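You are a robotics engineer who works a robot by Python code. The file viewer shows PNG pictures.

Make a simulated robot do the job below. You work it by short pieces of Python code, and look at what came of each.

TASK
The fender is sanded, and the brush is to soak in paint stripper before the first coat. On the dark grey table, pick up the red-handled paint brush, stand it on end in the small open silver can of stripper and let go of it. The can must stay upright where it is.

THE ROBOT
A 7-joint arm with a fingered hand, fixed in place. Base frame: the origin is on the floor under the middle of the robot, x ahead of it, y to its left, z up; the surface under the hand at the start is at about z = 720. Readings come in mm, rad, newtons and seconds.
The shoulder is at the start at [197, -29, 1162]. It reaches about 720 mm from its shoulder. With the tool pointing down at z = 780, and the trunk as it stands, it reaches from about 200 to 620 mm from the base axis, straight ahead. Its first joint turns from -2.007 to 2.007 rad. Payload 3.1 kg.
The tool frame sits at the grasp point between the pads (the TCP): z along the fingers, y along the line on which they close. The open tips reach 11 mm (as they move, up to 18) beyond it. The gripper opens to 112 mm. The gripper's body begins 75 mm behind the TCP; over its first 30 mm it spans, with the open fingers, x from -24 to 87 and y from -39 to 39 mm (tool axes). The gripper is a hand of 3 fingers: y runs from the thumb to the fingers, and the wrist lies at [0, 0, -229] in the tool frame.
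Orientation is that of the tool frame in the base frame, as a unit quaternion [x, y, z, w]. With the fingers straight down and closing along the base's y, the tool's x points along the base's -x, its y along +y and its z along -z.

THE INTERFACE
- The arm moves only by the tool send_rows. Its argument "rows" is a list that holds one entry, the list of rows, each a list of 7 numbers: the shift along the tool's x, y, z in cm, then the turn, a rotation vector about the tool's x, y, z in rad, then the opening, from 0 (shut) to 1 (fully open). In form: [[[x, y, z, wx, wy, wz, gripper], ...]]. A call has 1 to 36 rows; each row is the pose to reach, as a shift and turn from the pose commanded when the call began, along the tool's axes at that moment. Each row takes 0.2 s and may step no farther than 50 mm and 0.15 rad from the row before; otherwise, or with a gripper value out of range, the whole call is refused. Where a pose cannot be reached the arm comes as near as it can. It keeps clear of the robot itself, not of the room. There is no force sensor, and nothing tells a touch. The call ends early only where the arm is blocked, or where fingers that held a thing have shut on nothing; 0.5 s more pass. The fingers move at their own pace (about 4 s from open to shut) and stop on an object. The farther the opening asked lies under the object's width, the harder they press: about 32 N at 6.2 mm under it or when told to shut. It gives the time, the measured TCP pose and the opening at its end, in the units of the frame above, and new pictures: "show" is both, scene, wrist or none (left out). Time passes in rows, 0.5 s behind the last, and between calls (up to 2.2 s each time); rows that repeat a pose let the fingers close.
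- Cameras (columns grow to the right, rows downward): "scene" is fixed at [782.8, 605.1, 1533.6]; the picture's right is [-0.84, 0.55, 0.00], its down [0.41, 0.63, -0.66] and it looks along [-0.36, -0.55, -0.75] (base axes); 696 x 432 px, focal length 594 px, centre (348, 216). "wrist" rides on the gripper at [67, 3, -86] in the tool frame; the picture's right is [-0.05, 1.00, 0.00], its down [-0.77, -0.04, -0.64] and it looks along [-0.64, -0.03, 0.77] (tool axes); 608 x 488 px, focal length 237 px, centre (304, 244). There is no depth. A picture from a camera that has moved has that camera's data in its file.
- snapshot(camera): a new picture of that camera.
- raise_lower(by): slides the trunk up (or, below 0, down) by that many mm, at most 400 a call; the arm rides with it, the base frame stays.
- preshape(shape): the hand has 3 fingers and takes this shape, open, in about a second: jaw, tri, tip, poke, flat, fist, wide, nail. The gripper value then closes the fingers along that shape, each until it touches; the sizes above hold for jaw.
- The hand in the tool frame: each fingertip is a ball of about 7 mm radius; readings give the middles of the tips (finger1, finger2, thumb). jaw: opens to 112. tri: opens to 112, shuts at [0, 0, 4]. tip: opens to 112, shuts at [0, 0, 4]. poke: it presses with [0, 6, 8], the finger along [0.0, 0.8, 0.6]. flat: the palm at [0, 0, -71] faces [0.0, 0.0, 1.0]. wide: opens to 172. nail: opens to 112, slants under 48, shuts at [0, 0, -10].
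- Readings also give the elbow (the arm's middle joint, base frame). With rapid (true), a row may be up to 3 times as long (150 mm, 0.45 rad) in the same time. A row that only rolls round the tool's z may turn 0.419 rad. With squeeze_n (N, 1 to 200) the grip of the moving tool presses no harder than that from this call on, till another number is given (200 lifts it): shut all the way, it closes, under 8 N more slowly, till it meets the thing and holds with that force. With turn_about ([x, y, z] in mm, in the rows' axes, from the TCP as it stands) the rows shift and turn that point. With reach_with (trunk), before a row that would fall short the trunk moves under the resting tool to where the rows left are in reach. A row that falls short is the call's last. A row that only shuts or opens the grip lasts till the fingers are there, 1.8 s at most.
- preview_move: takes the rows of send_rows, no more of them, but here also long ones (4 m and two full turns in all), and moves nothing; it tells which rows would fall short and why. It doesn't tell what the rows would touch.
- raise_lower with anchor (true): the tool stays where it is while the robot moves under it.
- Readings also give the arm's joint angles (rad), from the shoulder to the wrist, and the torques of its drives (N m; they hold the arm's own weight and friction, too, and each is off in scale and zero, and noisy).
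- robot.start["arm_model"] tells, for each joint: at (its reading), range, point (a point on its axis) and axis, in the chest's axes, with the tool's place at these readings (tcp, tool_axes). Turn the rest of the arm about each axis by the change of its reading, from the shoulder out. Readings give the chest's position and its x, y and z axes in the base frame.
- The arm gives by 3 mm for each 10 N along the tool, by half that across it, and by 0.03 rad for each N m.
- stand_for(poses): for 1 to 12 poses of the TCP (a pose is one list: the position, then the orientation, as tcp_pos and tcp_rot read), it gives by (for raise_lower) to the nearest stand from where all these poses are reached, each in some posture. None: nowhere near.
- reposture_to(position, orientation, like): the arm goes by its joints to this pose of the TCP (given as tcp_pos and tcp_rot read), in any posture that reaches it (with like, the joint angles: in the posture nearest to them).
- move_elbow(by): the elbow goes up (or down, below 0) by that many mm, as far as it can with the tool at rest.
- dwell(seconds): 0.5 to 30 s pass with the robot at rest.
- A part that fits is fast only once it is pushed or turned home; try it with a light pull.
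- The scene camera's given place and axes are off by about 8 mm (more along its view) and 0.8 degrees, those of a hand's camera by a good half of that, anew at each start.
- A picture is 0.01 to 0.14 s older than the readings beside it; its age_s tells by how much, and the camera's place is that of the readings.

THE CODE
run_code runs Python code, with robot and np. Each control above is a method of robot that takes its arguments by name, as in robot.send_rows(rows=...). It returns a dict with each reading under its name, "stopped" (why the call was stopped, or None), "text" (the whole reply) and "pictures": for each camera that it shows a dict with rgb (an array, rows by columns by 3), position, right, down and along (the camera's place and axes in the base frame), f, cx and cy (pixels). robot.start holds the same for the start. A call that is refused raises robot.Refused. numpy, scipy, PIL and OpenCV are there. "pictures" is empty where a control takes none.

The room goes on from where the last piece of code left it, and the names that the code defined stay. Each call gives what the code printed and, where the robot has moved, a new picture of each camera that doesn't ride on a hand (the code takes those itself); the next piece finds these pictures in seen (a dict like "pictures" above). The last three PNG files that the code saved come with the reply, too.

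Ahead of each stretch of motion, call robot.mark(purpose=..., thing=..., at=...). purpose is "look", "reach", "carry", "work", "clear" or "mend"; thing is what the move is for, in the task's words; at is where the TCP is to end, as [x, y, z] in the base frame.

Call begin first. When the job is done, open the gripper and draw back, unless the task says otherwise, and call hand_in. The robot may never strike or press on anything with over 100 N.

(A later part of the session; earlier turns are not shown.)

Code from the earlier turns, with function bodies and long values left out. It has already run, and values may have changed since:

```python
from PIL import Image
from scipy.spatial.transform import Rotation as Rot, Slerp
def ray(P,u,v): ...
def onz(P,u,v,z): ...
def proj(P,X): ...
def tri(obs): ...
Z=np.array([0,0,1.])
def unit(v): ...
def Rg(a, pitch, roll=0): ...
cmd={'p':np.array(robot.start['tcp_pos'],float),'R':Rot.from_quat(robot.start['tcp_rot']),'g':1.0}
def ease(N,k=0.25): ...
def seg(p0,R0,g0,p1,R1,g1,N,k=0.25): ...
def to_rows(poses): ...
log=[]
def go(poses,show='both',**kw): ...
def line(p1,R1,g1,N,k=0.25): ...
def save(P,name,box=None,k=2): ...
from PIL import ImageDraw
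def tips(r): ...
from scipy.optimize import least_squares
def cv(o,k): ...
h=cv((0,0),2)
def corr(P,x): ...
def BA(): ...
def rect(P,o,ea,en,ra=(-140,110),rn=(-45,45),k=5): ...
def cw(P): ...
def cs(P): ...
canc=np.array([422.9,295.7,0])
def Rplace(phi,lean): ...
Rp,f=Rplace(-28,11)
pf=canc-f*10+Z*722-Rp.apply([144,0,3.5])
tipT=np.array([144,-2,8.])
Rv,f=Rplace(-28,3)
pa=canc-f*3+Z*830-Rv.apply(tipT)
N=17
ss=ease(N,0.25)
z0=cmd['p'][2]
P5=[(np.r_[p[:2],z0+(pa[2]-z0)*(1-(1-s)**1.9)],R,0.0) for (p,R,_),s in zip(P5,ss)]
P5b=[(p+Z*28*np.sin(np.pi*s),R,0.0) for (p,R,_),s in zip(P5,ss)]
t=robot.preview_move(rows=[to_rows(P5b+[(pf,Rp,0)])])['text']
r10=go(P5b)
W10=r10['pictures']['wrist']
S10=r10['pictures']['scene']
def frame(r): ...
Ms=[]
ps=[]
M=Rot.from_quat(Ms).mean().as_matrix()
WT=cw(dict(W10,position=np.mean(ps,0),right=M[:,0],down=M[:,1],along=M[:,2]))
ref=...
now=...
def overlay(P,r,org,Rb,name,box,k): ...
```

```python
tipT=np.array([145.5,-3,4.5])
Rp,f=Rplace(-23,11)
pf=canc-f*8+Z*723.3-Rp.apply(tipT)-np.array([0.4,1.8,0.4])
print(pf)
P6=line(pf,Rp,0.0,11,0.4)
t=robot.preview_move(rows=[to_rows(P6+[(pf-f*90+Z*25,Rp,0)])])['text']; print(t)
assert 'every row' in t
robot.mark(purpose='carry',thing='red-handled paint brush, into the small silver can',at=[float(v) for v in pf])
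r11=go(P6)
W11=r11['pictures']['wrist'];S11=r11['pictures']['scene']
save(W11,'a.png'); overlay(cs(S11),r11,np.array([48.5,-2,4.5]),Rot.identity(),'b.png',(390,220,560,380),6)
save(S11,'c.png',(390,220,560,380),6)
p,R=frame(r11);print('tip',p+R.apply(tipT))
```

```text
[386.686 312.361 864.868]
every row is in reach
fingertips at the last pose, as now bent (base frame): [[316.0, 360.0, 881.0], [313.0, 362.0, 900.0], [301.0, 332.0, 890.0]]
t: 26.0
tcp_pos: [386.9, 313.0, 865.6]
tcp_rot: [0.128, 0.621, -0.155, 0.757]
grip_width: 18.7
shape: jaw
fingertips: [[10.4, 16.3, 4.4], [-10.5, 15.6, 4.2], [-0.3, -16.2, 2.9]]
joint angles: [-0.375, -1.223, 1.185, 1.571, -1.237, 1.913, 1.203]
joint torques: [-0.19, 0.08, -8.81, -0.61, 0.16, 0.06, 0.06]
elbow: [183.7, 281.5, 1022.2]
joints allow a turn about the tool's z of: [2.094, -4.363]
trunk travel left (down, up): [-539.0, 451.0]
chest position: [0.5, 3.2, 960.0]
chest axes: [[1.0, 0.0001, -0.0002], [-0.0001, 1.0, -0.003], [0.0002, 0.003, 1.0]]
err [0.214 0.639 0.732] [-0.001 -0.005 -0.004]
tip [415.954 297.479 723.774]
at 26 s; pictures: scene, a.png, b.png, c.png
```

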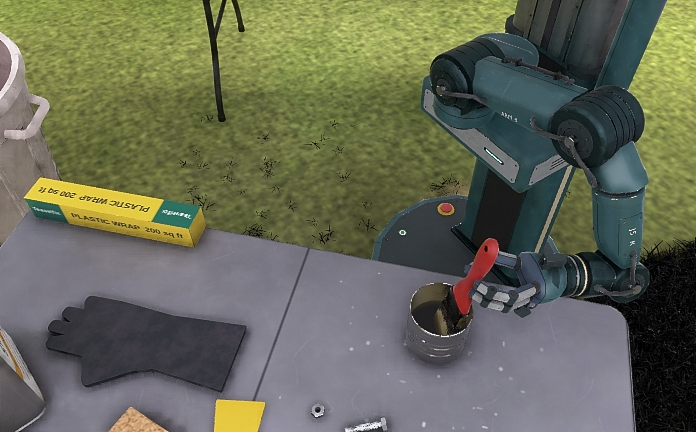

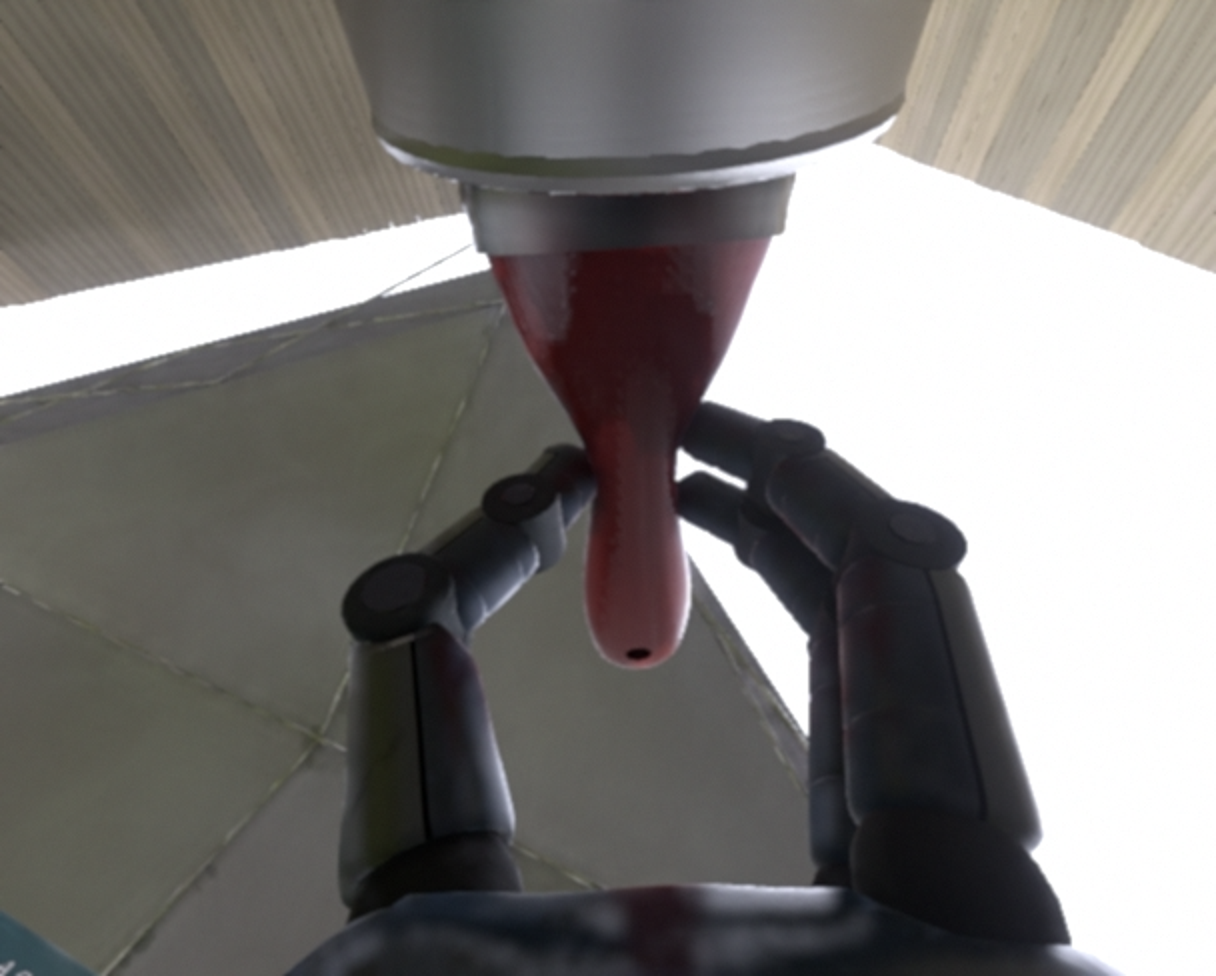

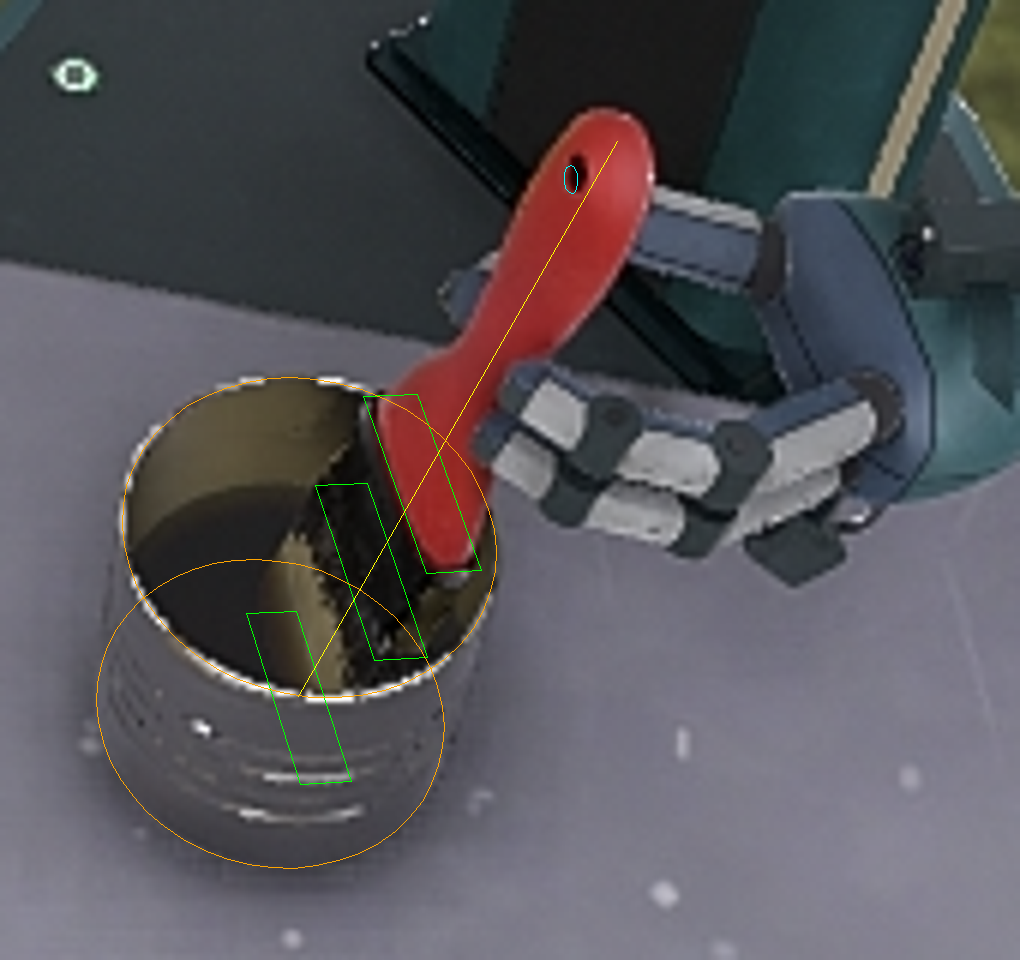

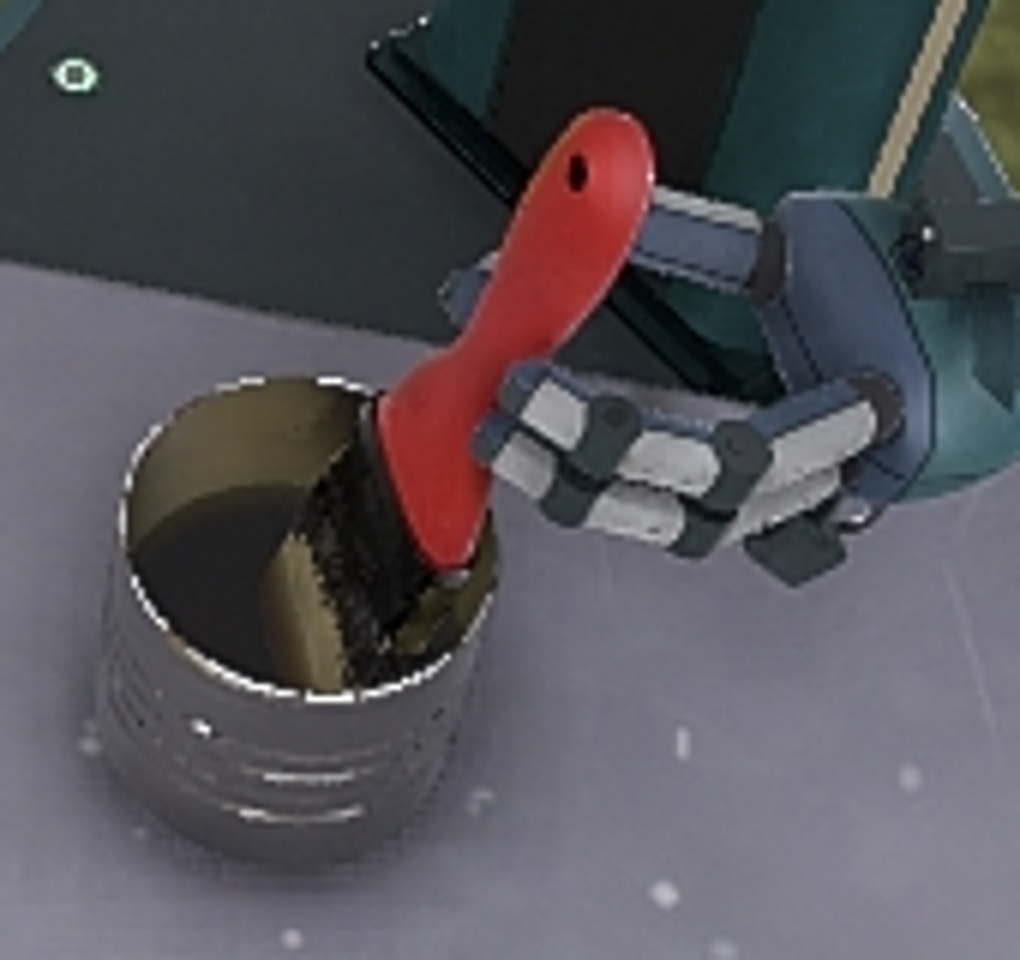

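```python
pb=pf-f*95+Z*40
robot.mark(purpose='clear',thing='red-handled paint brush',at=[float(v) for v in pb])
r12=go([(cmd['p'],cmd['R'],60/112)])
W12=r12['pictures']['wrist'];S12=r12['pictures']['scene']
save(W12,'a.png'); overlay(cs(S12),r11,np.array([48.5,-2,4.5]),Rot.identity(),'b.png',(390,220,560,380),6)
```

```text
t: 27.6
tcp_pos: [386.4, 312.1, 865.0]
tcp_rot: [0.127, 0.622, -0.155, 0.757]
grip_width: 58.4
shape: jaw
fingertips: [[9.8, 35.6, 4.4], [-9.5, 35.9, 4.2], [0.5, -37.2, 2.5]]
joint angles: [-0.374, -1.223, 1.183, 1.571, -1.237, 1.911, 1.203]
joint torques: [-0.23, -0.21, -9.76, -0.67, -0.18, 0.69, 0.08]
elbow: [183.7, 281.5, 1022.2]
joints allow a turn about the tool's z of: [2.094, -4.363]
trunk travel left (down, up): [-539.0, 451.0]
chest position: [0.9, 3.3, 959.9]
chest axes: [[1.0, 0.0, -0.0006], [0.0, 1.0, -0.0031], [0.0006, 0.0031, 1.0]]
err [-0.286 -0.261  0.132] [-0.002 -0.003 -0.002]
at 28 s; pictures: scene, a.png, b.png
```

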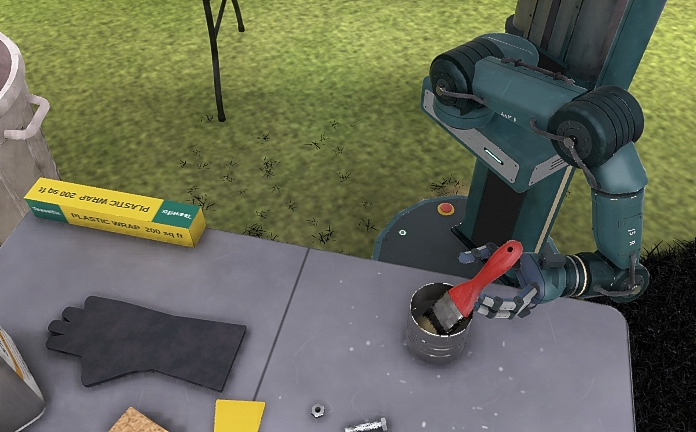

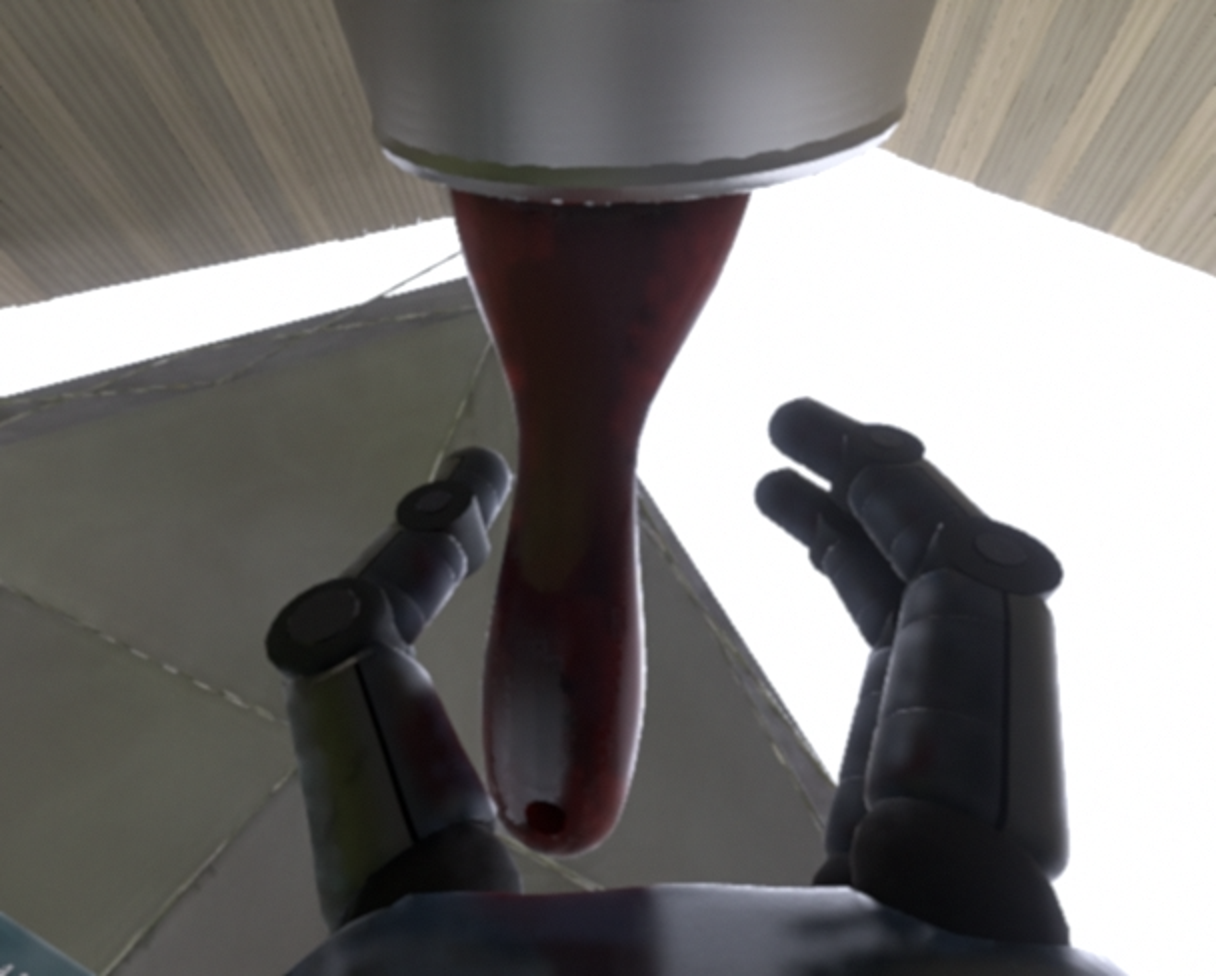

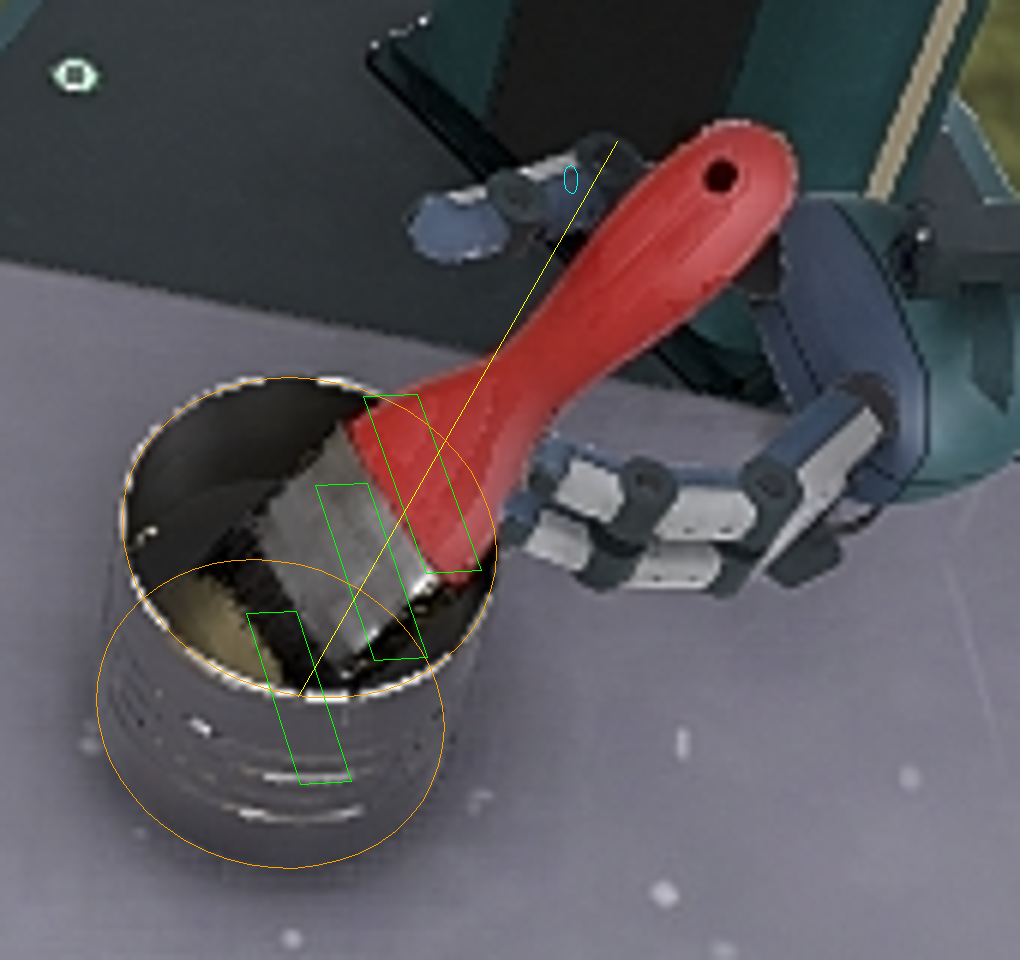

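```python
S13=robot.snapshot(camera='scene')['pictures']['scene'];W13=robot.snapshot(camera='wrist')['pictures']['wrist']
save(S13,'b.png',(390,220,560,380),6); save(W13,'a.png')
q=cv((390,220),6)
p,R=frame(r12)
WB=dict(WT,position=p+R.apply(WT['position']),right=R.apply(WT['right']),down=R.apply(WT['down']),along=R.apply(WT['along']))
obs=[(cs(S12),(-114.5,0,6),q(721,177)),(WB,(-114.5,0,-6),h(545,817)),(cs(S12),(0,-22,7),q(345,425)),(cs(S12),(0,22,7),q(425,572)),(cs(S12),(38,-22,7),q(258,513)),(cs(S12),(38,22,7),q(338,660)),(WB,(-43,0,0),h(579,450))]
def res(x): return np.concatenate([proj(P,x[:3]+(R*Rot.from_rotvec(x[3:])).apply(b))-uv for P,b,uv in obs])
s=least_squares(res,np.r_[p+R.apply([48,0,0]),0,0,0]); Rb=R*Rot.from_rotvec(s.x[3:]); ob=s.x[:3]
ax=Rb.apply([1,0,0]); print(s.fun,'lean',np.degrees(np.arccos(-ax[2])),'tip',ob+ax*97-canc,'ferrule top',ob-canc)
for sx in (0,-45,-70,-92,-127): print(sx,R.inv().apply(ob+ax*sx-p))
```

```text
[ 1.287 -1.63   0.111 -0.184  1.351 -1.25   2.235 -1.808 -0.65   0.465
 -0.586 -0.022  0.418 -1.125] lean 38.30536099132009 tip [ 32.025  -5.136 730.865] ferrule top [-27.043   6.091 806.983]
0 [59.39  -5.737  1.244]
-45 [ 19.465 -11.725 -18.633]
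-70 [ -2.715 -15.052 -29.677]
-92 [-22.234 -17.979 -39.395]
-127 [-53.287 -22.637 -54.855]
at 29 s; pictures: b.png, a.png
```

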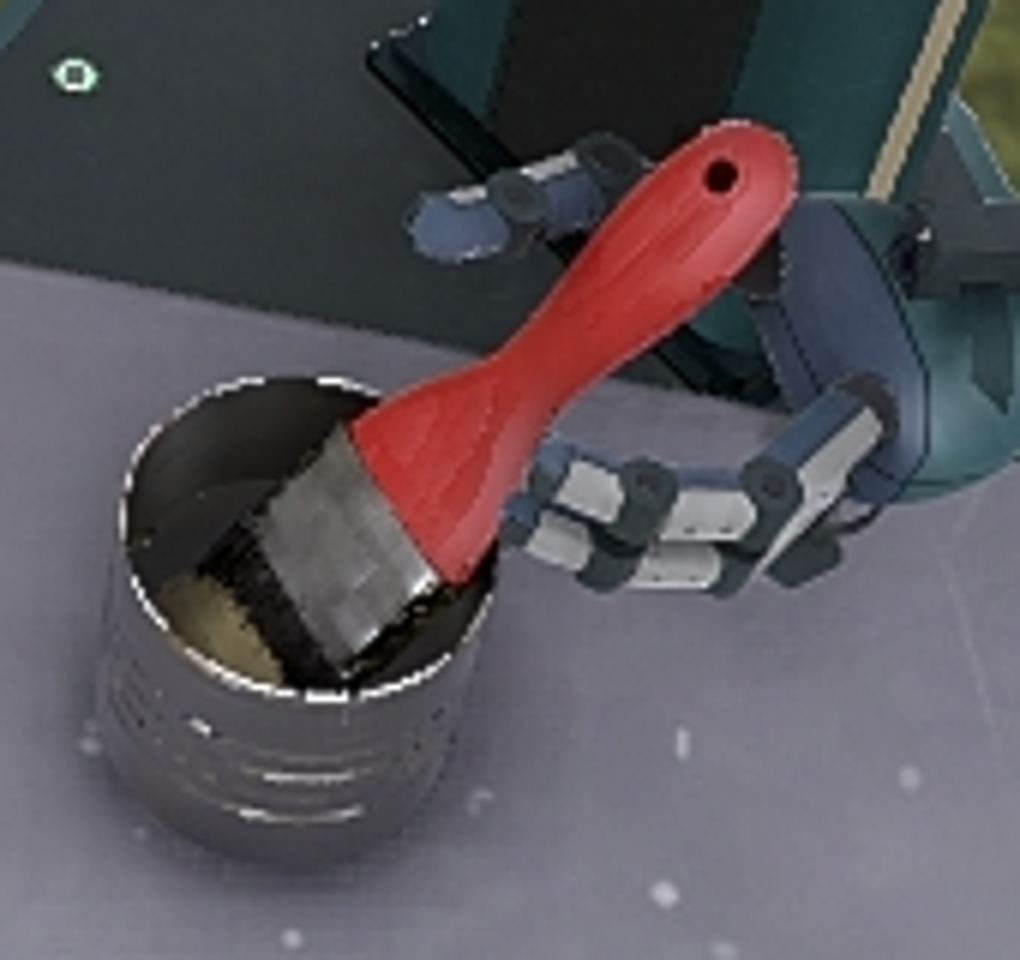

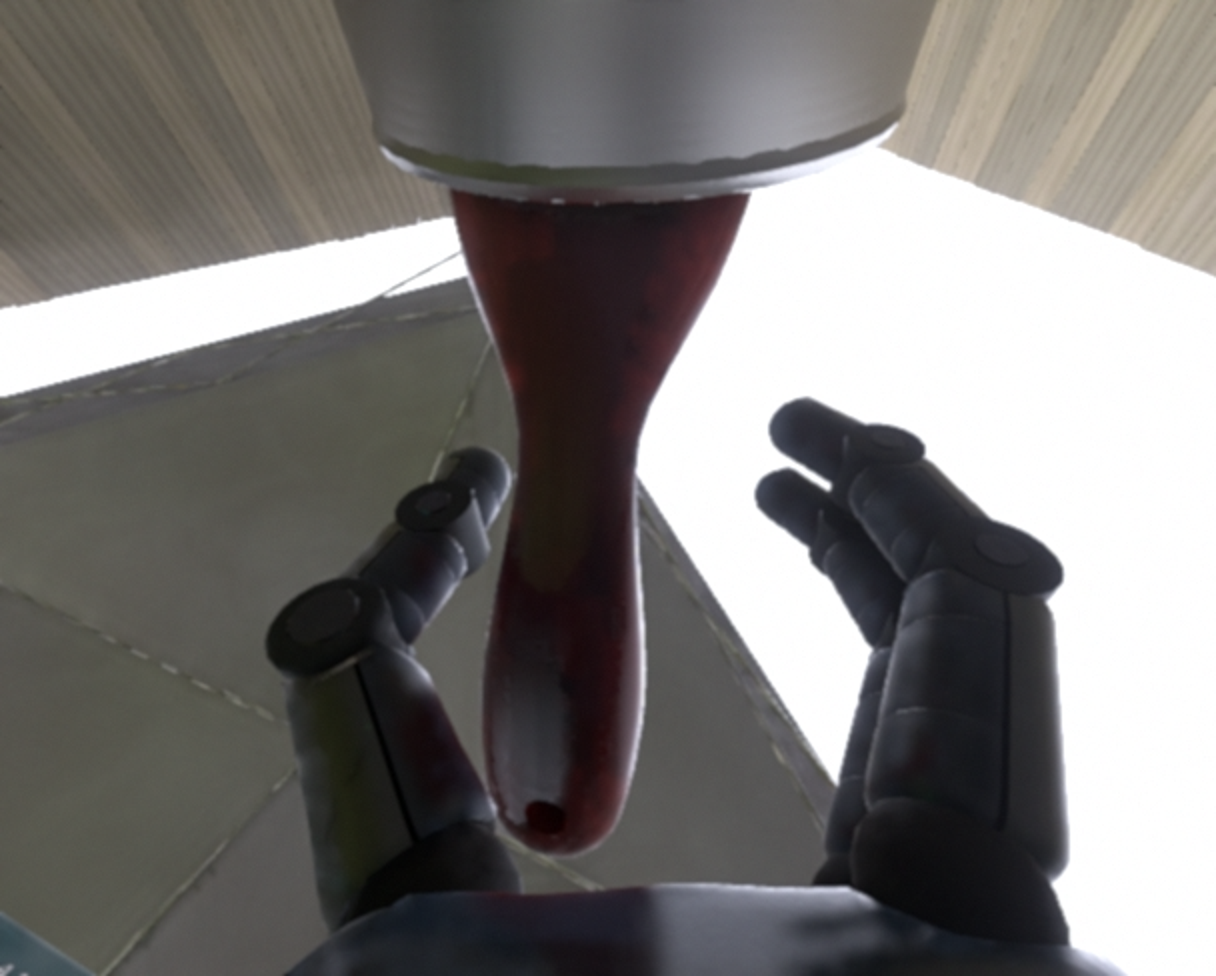

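```python
def wb(r):
    p,R=frame(r); return dict(WT,position=p+R.apply(WT['position']),right=R.apply(WT['right']),down=R.apply(WT['down']),along=R.apply(WT['along']))
# handle outline from the view with the brush flat in the hand
for pr in (((520,330),(742,330)),((570,410),(703,405)),((592,460),(677,460)),((594,490),(678,490)),((586,540),(684,540)),((582,590),(688,590))):
    A,B=[onz(WT,*h(*u),3.7) for u in pr]; print('s',(A[0]+B[0])/2-49,'w',B[1]-A[1])
# can axis from the wrist camera's tangent rays
def can_from(r,L,Rr,rad=44.0):
    P=wb(r); o_,d1=ray(P,*h(*L)); _,d2=ray(P,*h(*Rr)); d1=unit(d1[:2]); d2=unit(d2[:2])
    half=np.arccos(d1@d2)/2; return o_[:2]+unit(d1+d2)*rad/np.sin(half)
print(can_from(r11,(352,55),(919,50)),can_from(r12,(352,55),(919,55)))
p11,R11=frame(r11); fc=p11+R11.apply([62,-2,4.5]); print('ferrule at rim',fc,(fc-canc)@f,(fc-canc)@np.cross(Z,f))
p,R=frame(r12)
obs=[(cs(S12),(-115.5,0,5.5),q(721,177),(1,1)),(WB,(-115.5,0,-5.5),h(545,817),(1,1)),(cs(S12),(0,-22,6),q(345,425),(.6,.6)),(cs(S12),(0,22,6),q(428,572),(.6,.6)),(cs(S12),(38,-22,6),q(256,515),(.6,.6)),(cs(S12),(38,22,6),q(338,662),(.6,.6)),
(WB,(-45,-9.7,0),h(519,460),(1,.03)),(WB,(-45,9.7,0),h(638,460),(1,.03)),(WB,(-90,-15.6,0),h(483,700),(1,.03)),(WB,(-90,15.6,0),h(646,700),(1,.03)),(WB,(-1,-22.5,0),h(452,195),(1,.05)),(WB,(-1,22.5,0),h(750,195),(1,.05))]
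def res(x): return np.concatenate([(proj(P,x[:3]+(R*Rot.from_rotvec(x[3:])).apply(b))-uv)*w_ for P,b,uv,w_ in obs])
s=least_squares(res,np.r_[p+R.apply([48,0,0]),0,0,0]); Rb=R*Rot.from_rotvec(s.x[3:]); ob=s.x[:3]
ax=Rb.apply([1,0,0]); print(s.fun,'lean',np.degrees(np.arccos(-ax[2])),'tip',ob+ax*97-canc,'ferrule top',ob-canc);print(Rb.as_matrix())
for sx in (0,-45,-70,-92,-127): print(sx,R.inv().apply(ob+ax*sx-p),ob+ax*sx)
overlay(cs(S13),r12,R.inv().apply(ob-p),R.inv()*Rb,'b.png',(390,220,560,380),6)
```

```text
s -15.814914296812475 w 42.3157024499885
s -32.667424996251455 w 28.346980338821375
s -46.47315090595211 w 19.680183900320003
s -55.52317881301832 w 20.462824716871857
s -72.85641728584983 w 26.142591437450637
s -93.84717669023723 w 31.24802160784155
[421.643 298.012] [420.824 297.286]
ferrule at rim [401.324 304.725 805.669] -23.387398082476764 -0.12339922467455307
[ 1.71   0.133  1.166 -0.138  0.559 -0.169  0.523 -0.396 -0.579  0.435
 -1.004  0.237  1.155 -0.342 -1.743 -0.18  -0.44  -0.483 -0.981 -0.121
 -0.033 -1.28   0.613 -1.064] lean 38.78716755961772 tip [ 33.091  -7.477 728.128] ferrule top [-26.337   5.193 803.737]
[[ 0.613  0.24   0.753]
 [-0.131  0.971 -0.203]
 [-0.779  0.026  0.626]]
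0 [62.769 -6.284  1.597] [396.563 300.893 803.737]
-45 [ 22.995 -11.722 -18.735] [368.993 306.77  838.814]
-70 [  0.897 -14.743 -30.03 ] [353.676 310.036 858.3  ]
-92 [-18.548 -17.402 -39.97 ] [340.198 312.909 875.449]
-127 [-49.484 -21.631 -55.784] [318.755 317.481 902.731]
at 29 s; pictures: b.png
```

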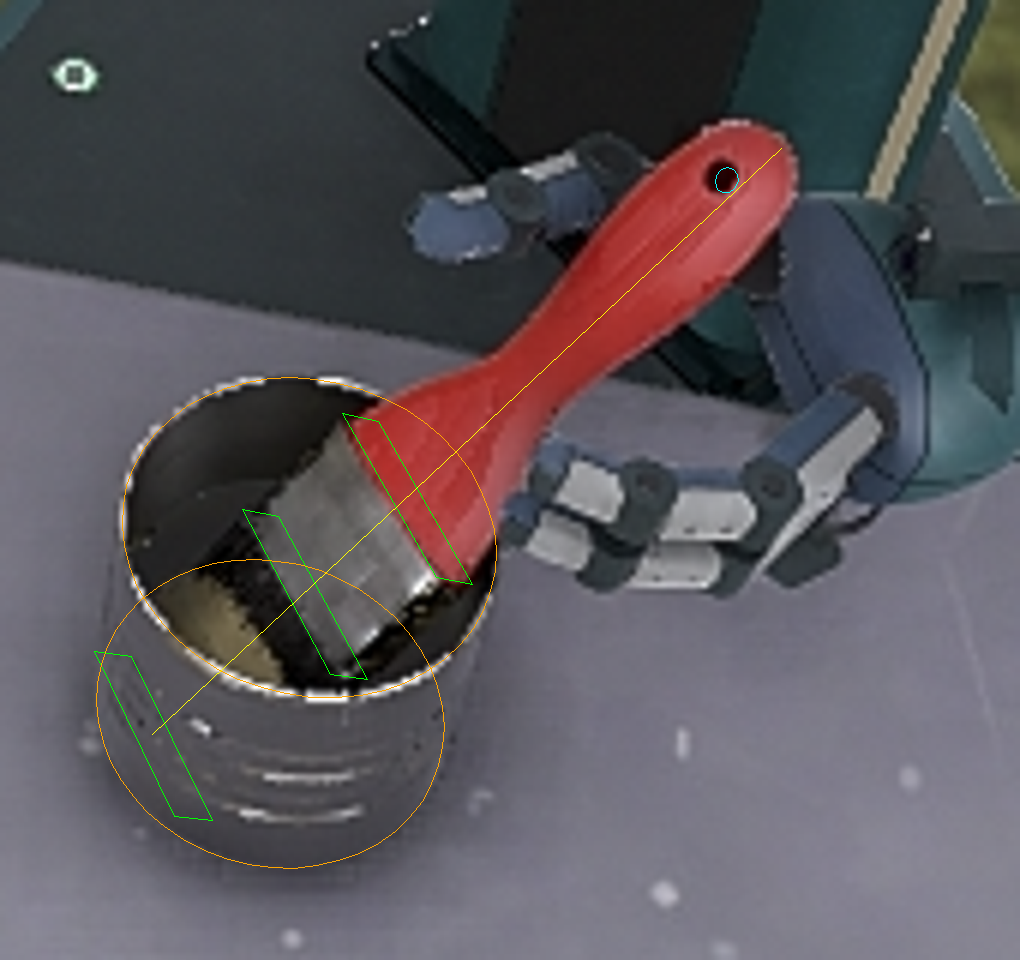

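```python
Rq,fq=Rplace(-13,13)
nk=ob+ax*(-48)
pq=nk-Rq.apply([0,0,3.7])
P7=line(pq,Rq,44/112,5,0.4)
# later poses, for the preview only
Brel=Rq.inv()*Rb; tipq=Rq.inv().apply(ob+ax*97-pq)
Rbf,_=Rplace(-13,4); Rf=Rbf*Brel.inv(); pff=canc-fq*21.5+Z*723-Rf.apply(tipq)
print(pq,pff,Rf.as_matrix())
t=robot.preview_move(rows=[to_rows(P7+[(pff,Rf,0),(pff-Rf.apply([0,0,100]),Rf,0)])])['text']; print(t)
assert 'every row' in t
robot.mark(purpose='mend',thing='red-handled paint brush (slid to a steep slant in the can)',at=[float(v) for v in pq])
r14=go(P7)
W14=r14['pictures']['wrist'];S14=r14['pictures']['scene']
save(W14,'a.png'); save(S14,'b.png',(390,220,560,380),6)
```

```text
[363.642 307.973 840.32 ] [388.732 303.51  869.02 ] [[-0.366  0.198  0.909]
 [ 0.062  0.98  -0.189]
 [-0.929 -0.012 -0.371]]
every row is in reach
fingertips at the last pose, as now bent (base frame): [[306.0, 358.0, 895.0], [313.0, 357.0, 913.0], [294.0, 286.0, 905.0]]
t: 30.1
tcp_pos: [363.9, 308.4, 840.1]
tcp_rot: [0.067, 0.616, -0.089, 0.78]
grip_width: 43.8
shape: jaw
fingertips: [[10.4, 28.9, 4.7], [-9.8, 29.4, 5.1], [-0.2, -29.8, 4.9]]
joint angles: [-0.344, -1.372, 1.246, 1.7, -1.251, 1.868, 1.379]
joint torques: [-0.7, 0.13, -9.61, -0.43, 0.03, 0.73, 0.03]
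elbow: [158.3, 280.5, 1005.9]
joints allow a turn about the tool's z of: [2.269, -4.712]
trunk travel left (down, up): [-539.0, 451.0]
chest position: [0.7, 3.2, 959.9]
chest axes: [[1.0, 0.0, -0.0005], [0.0, 1.0, -0.003], [0.0005, 0.003, 1.0]]
err [ 0.258  0.427 -0.22 ] [-0.007 -0.006  0.004]
at 30 s; pictures: scene, a.png, b.png
```

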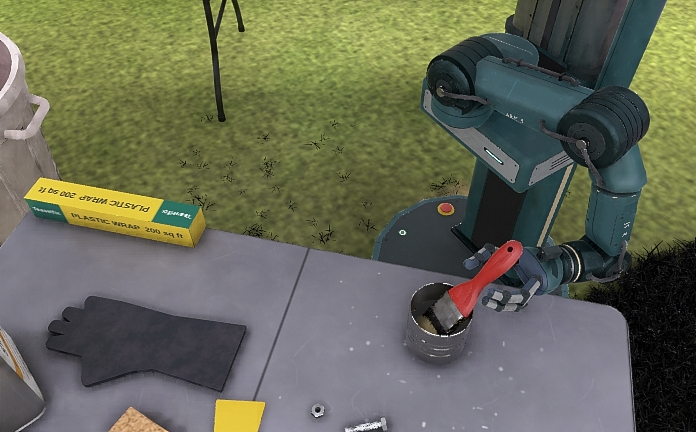

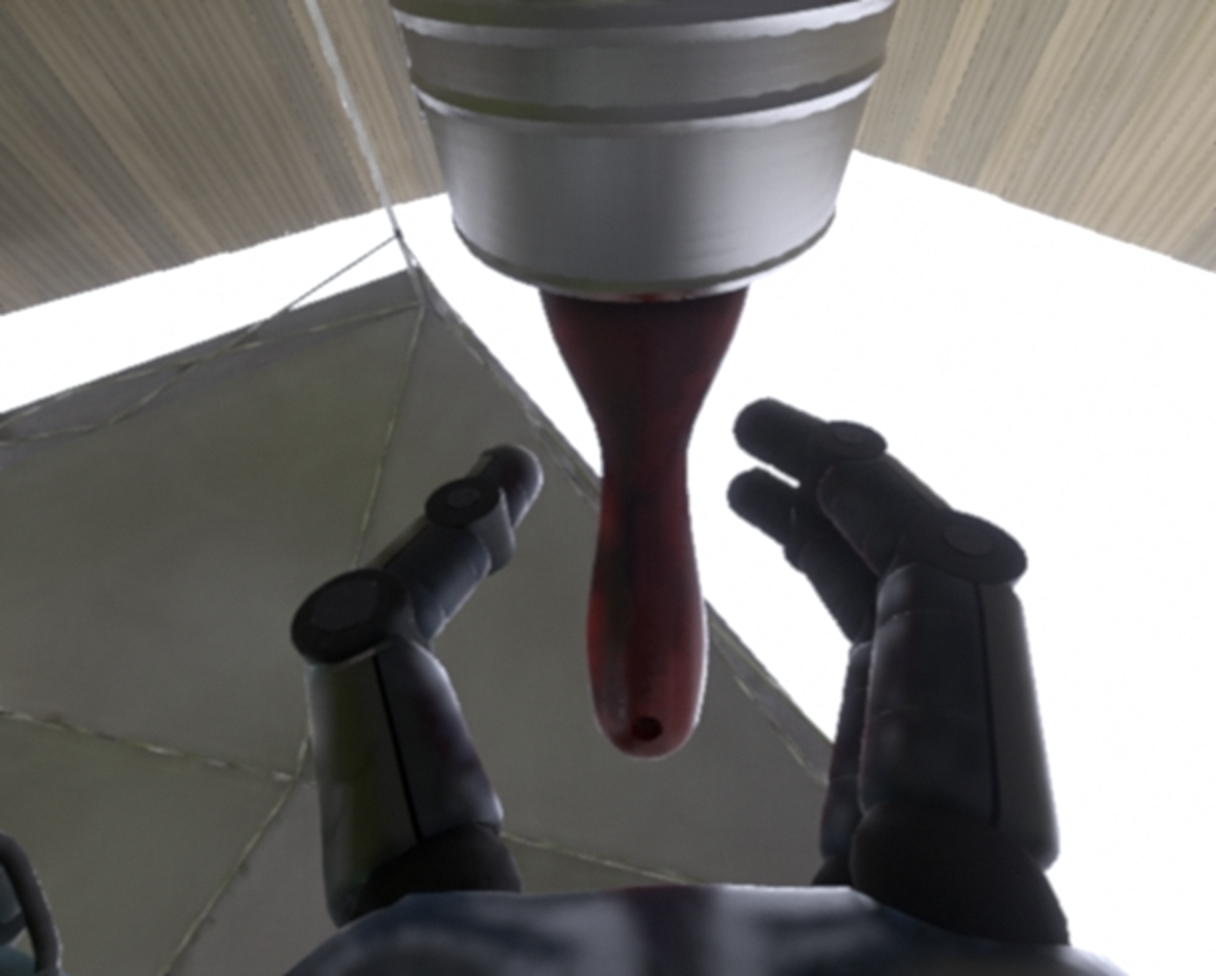

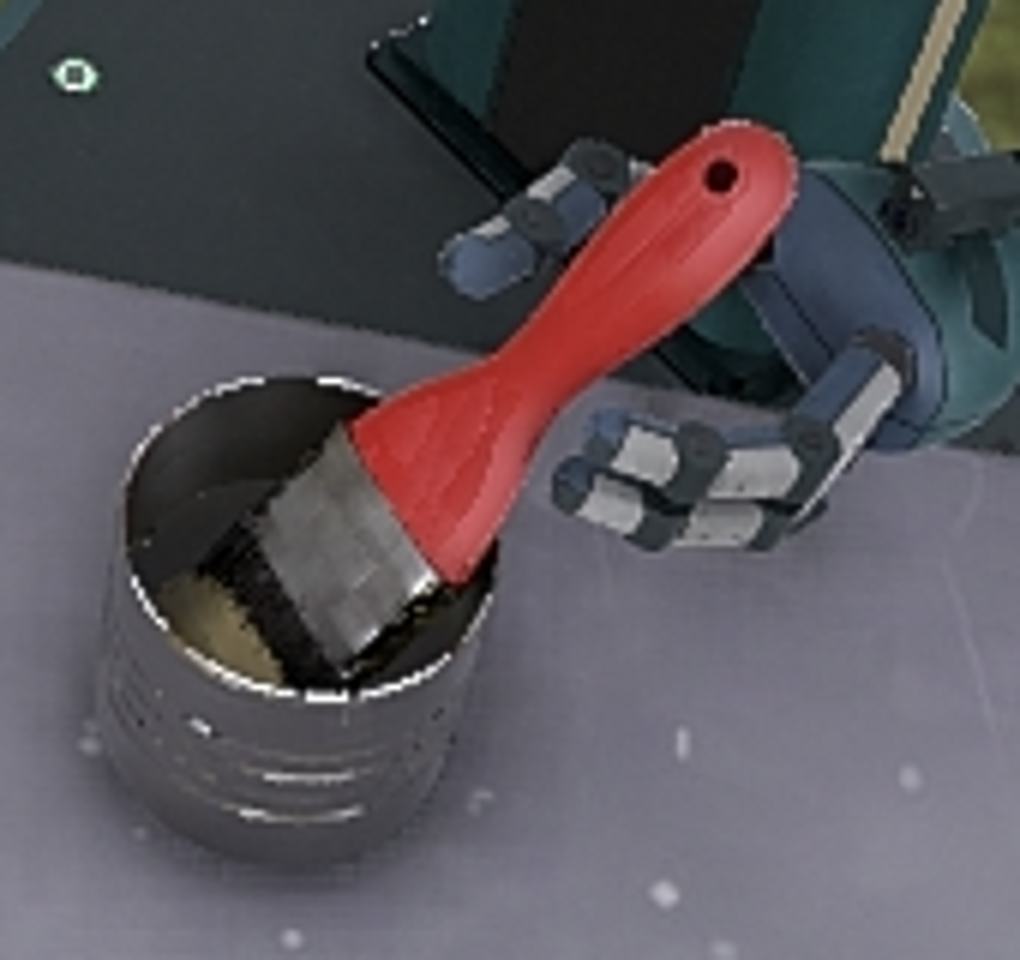

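```python
WB2=wb(r14)
obs+=[(WB2,(-115.5,0,-5.5),h(647,728),(1,1)),(WB2,(-46,-9.8,0),h(602,462),(1,.03)),(WB2,(-46,9.8,0),h(687,462),(1,.03)),(WB2,(-90,-15.6,0),h(586,640),(1,.03)),(WB2,(-90,15.6,0),h(708,640),(1,.03))]
s=least_squares(res,s.x); Rb=R*Rot.from_rotvec(s.x[3:]); ob=s.x[:3]
ax=Rb.apply([1,0,0]); print(s.fun,'lean',np.degrees(np.arccos(-ax[2])),'tip',ob+ax*97-canc)
print('tips in brush frame',Rb.inv().apply(tips(r14)-ob))
print(tri([(WB,*h(545,817)),(WB2,*h(647,728))]),ob+Rb.apply([-115.5,0,-5.5]))
print(can_from(r14,(437,150),(855,145)))
```

```text
[ 2.074  1.347  2.25   0.612  0.393  0.101  0.67   0.037 -0.812  0.595
 -0.918  0.538  1.559 -0.416 -0.858 -0.261  0.768 -0.514  0.846 -0.11
 -0.232 -1.437  2.001 -1.454 -0.505  0.763 -2.663 -0.042 -2.817 -0.086
 -2.255 -0.15  -1.75  -0.196] lean 38.896182962962264 tip [ 32.988  -8.283 726.899]
tips in brush frame [[-38.815  28.998  -2.492]
 [-56.879  29.547   6.555]
 [-48.545 -29.675   2.071]]
(array([321.215, 317.902, 884.053]), [array([0.152, 0.549]), array([-0.2  , -0.331])]) [321.575 317.824 888.831]
[421.296 298.148]
at 30 s; pictures: none, as the robot has not moved
```

```python
pn=cmd['p']+cmd['R'].apply([0,1.7,-1.6])
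r15=go([(pn,cmd['R'],38/112),(pn,cmd['R'],0.0)],squeeze_n=14)
W15=r15['pictures']['wrist'];S15=r15['pictures']['scene']
save(W15,'a.png'); save(S15,'b.png',(390,220,560,380),6)
```

```text
t: 31.9
tcp_pos: [364.1, 310.9, 840.8]
tcp_rot: [0.068, 0.617, -0.089, 0.779]
grip_width: 18.7
shape: jaw
fingertips: [[10.6, 16.0, 4.0], [-9.7, 15.3, 4.0], [0.4, -16.2, 1.9]]
joint angles: [-0.349, -1.368, 1.244, 1.693, -1.251, 1.871, 1.372]
joint torques: [-0.16, -0.28, -9.38, -0.04, 0.1, 0.66, 0.04]
elbow: [157.7, 281.4, 1006.7]
joints allow a turn about the tool's z of: [2.269, -4.712]
trunk travel left (down, up): [-539.0, 451.0]
chest position: [0.8, 3.2, 959.9]
chest axes: [[1.0, 0.0, -0.0005], [0.0, 1.0, -0.003], [0.0005, 0.003, 1.0]]
err [1.594 0.92  0.84 ] [-0.005 -0.004  0.002]
at 32 s; pictures: scene, a.png, b.png
```

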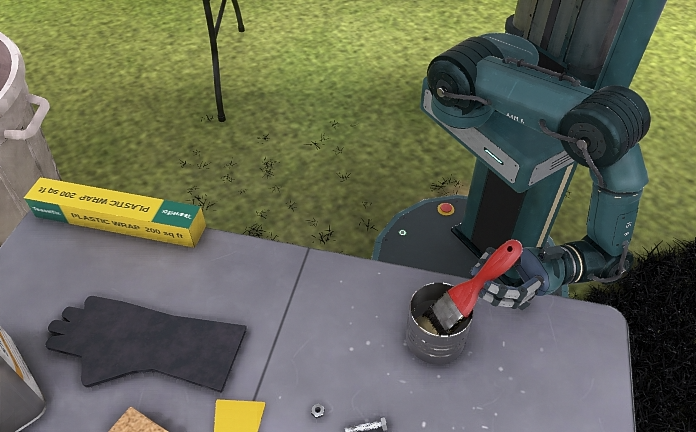

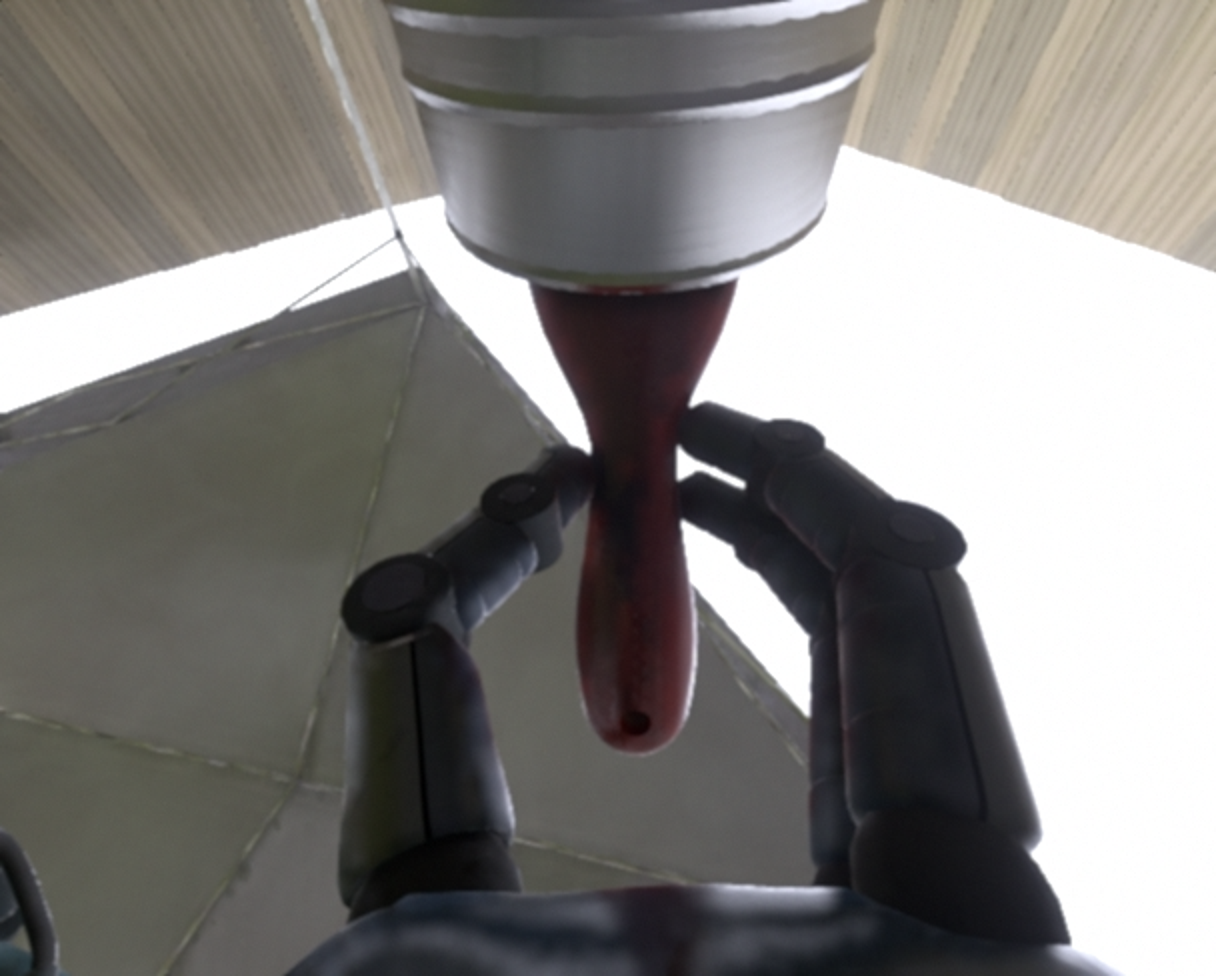

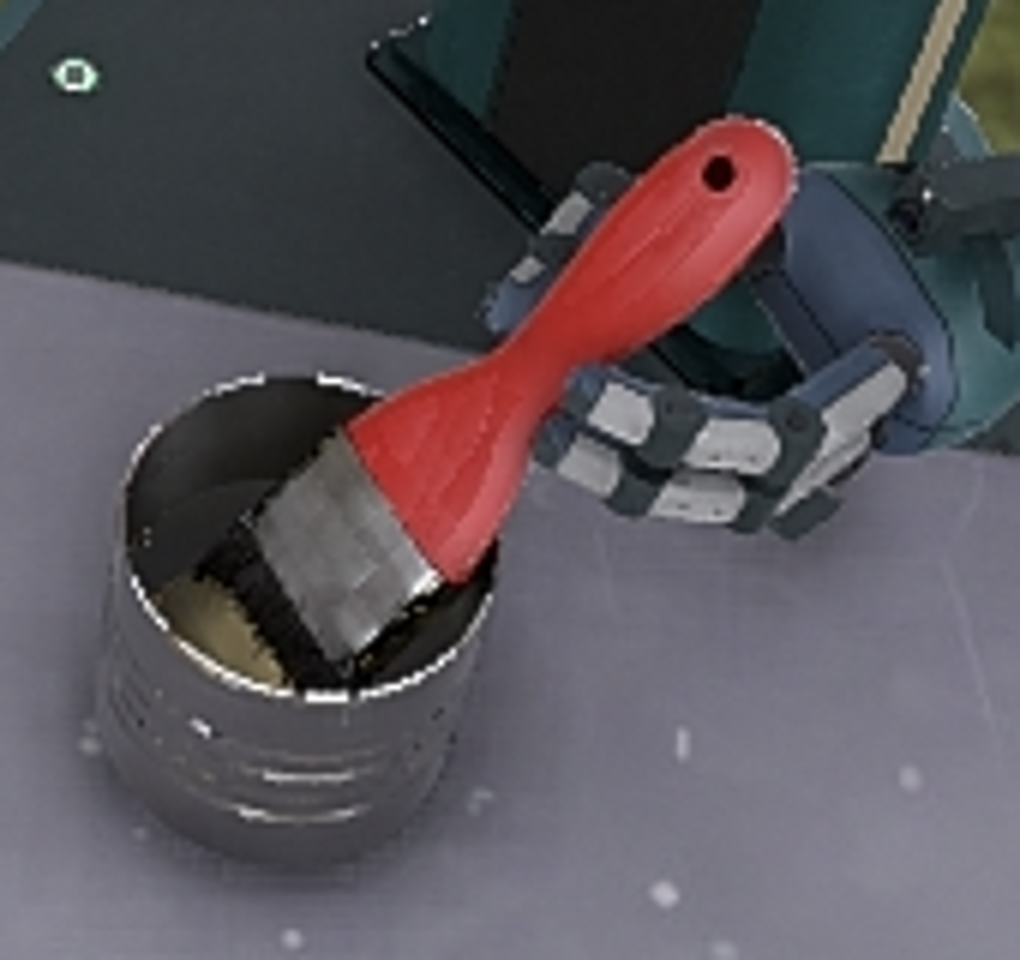

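```python
p15,R15=frame(r15)
Brel=R15.inv()*Rb
nk_t=R15.inv().apply(ob+ax*(-48)-p15); nk_t[1]=-0.3
tipq=nk_t+Brel.apply([145,0,0]); print(nk_t,tipq,np.degrees(Brel.as_rotvec()))
cc=np.array([421.6,297.3,0])
Rb0=cmd['R']*Brel; tip0=cmd['p']+cmd['R'].apply(tipq); ax0=Rb0.apply([1,0,0])
rim0=tip0+ax0*(804.6-tip0[2])/ax0[2]
Rb1,fq=Rplace(-13,4); rim1=cc-fq*22+Z*804.6
P8=[]
for s_ in ease(11,0.35):
    Rs=Rb0*Rot.from_rotvec((Rb0.inv()*Rb1).as_rotvec()*s_); axs=Rs.apply([1,0,0])
    rimp=rim0+(rim1-rim0)*(1-(1-s_)**4)
    zt=tip0[2]+(729.5-tip0[2])*s_+4*np.sin(np.pi*s_**0.6)
    tp=rimp+axs*(zt-804.6)/axs[2]; Rt=Rs*Brel.inv()
    P8.append((tp-Rt.apply(tipq),Rt,0.0)); print(P8[-1][0],round((tp-cc)@fq,1),round(zt,1),round((rimp-cc)@fq,1))
t=robot.preview_move(rows=[to_rows(P8)])['text']; assert 'every row' in t
robot.mark(purpose='mend',thing='red-handled paint brush (stand it on end in the can)',at=[float(v) for v in P8[-1][0]-fq*5-Z*6])
r16=go(P8)
W16=r16['pictures']['wrist'];S16=r16['pictures']['scene']
save(W16,'a.png'); save(S16,'b.png',(390,210,560,370),6)
overlay(cs(S16),r16,nk_t+Brel.apply([48,0,0]),Brel,'c.png',(390,210,560,370),6)
```

```text
[ 1.873 -0.3    3.324] [132.601   0.281  66.051] [ -0.319 -25.633   0.165]
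[361.98  310.174 842.177] 31.9 726.8 -28.9
[362.138 310.343 846.692] 28.2 728.3 -27.5
[363.541 310.301 852.818] 23.0 729.7 -25.6
[366.607 309.875 859.759] 16.4 730.7 -23.9
[370.875 309.086 865.792] 9.6 731.1 -22.8
[375.765 308.072 870.397] 3.0 731.0 -22.3
[381.113 306.904 873.741] -3.5 730.6 -22.1
[386.257 305.755 875.777] -9.3 730.1 -22.0
[390.066 304.897 876.692] -13.5 729.8 -22.0
[392.385 304.373 877.032] -15.9 729.6 -22.0
[393.162 304.197 877.112] -16.7 729.5 -22.0
t: 34.5
tcp_pos: [395.0, 304.3, 877.5]
tcp_rot: [0.096, 0.82, -0.068, 0.56]
grip_width: 17.6
shape: jaw
fingertips: [[9.7, 14.7, 3.7], [-9.1, 14.6, 3.6], [0.4, -14.8, 3.0]]
joint angles: [-0.185, -1.419, 0.649, 1.887, -1.141, 1.414, 0.981]
joint torques: [-0.24, -0.16, -8.59, -1.47, -0.42, 0.78, 0.07]
elbow: [191.9, 195.8, 1126.9]
joints allow a turn about the tool's z of: [2.618, -4.014]
trunk travel left (down, up): [-539.0, 451.0]
chest position: [1.0, 2.8, 959.9]
chest axes: [[1.0, 0.0, -0.0008], [0.0, 1.0, -0.0027], [0.0008, 0.0027, 1.0]]
err [1.838 0.103 0.388] [-0.002 -0.005 -0.004]
at 35 s; pictures: scene, a.png, b.png, c.png
```

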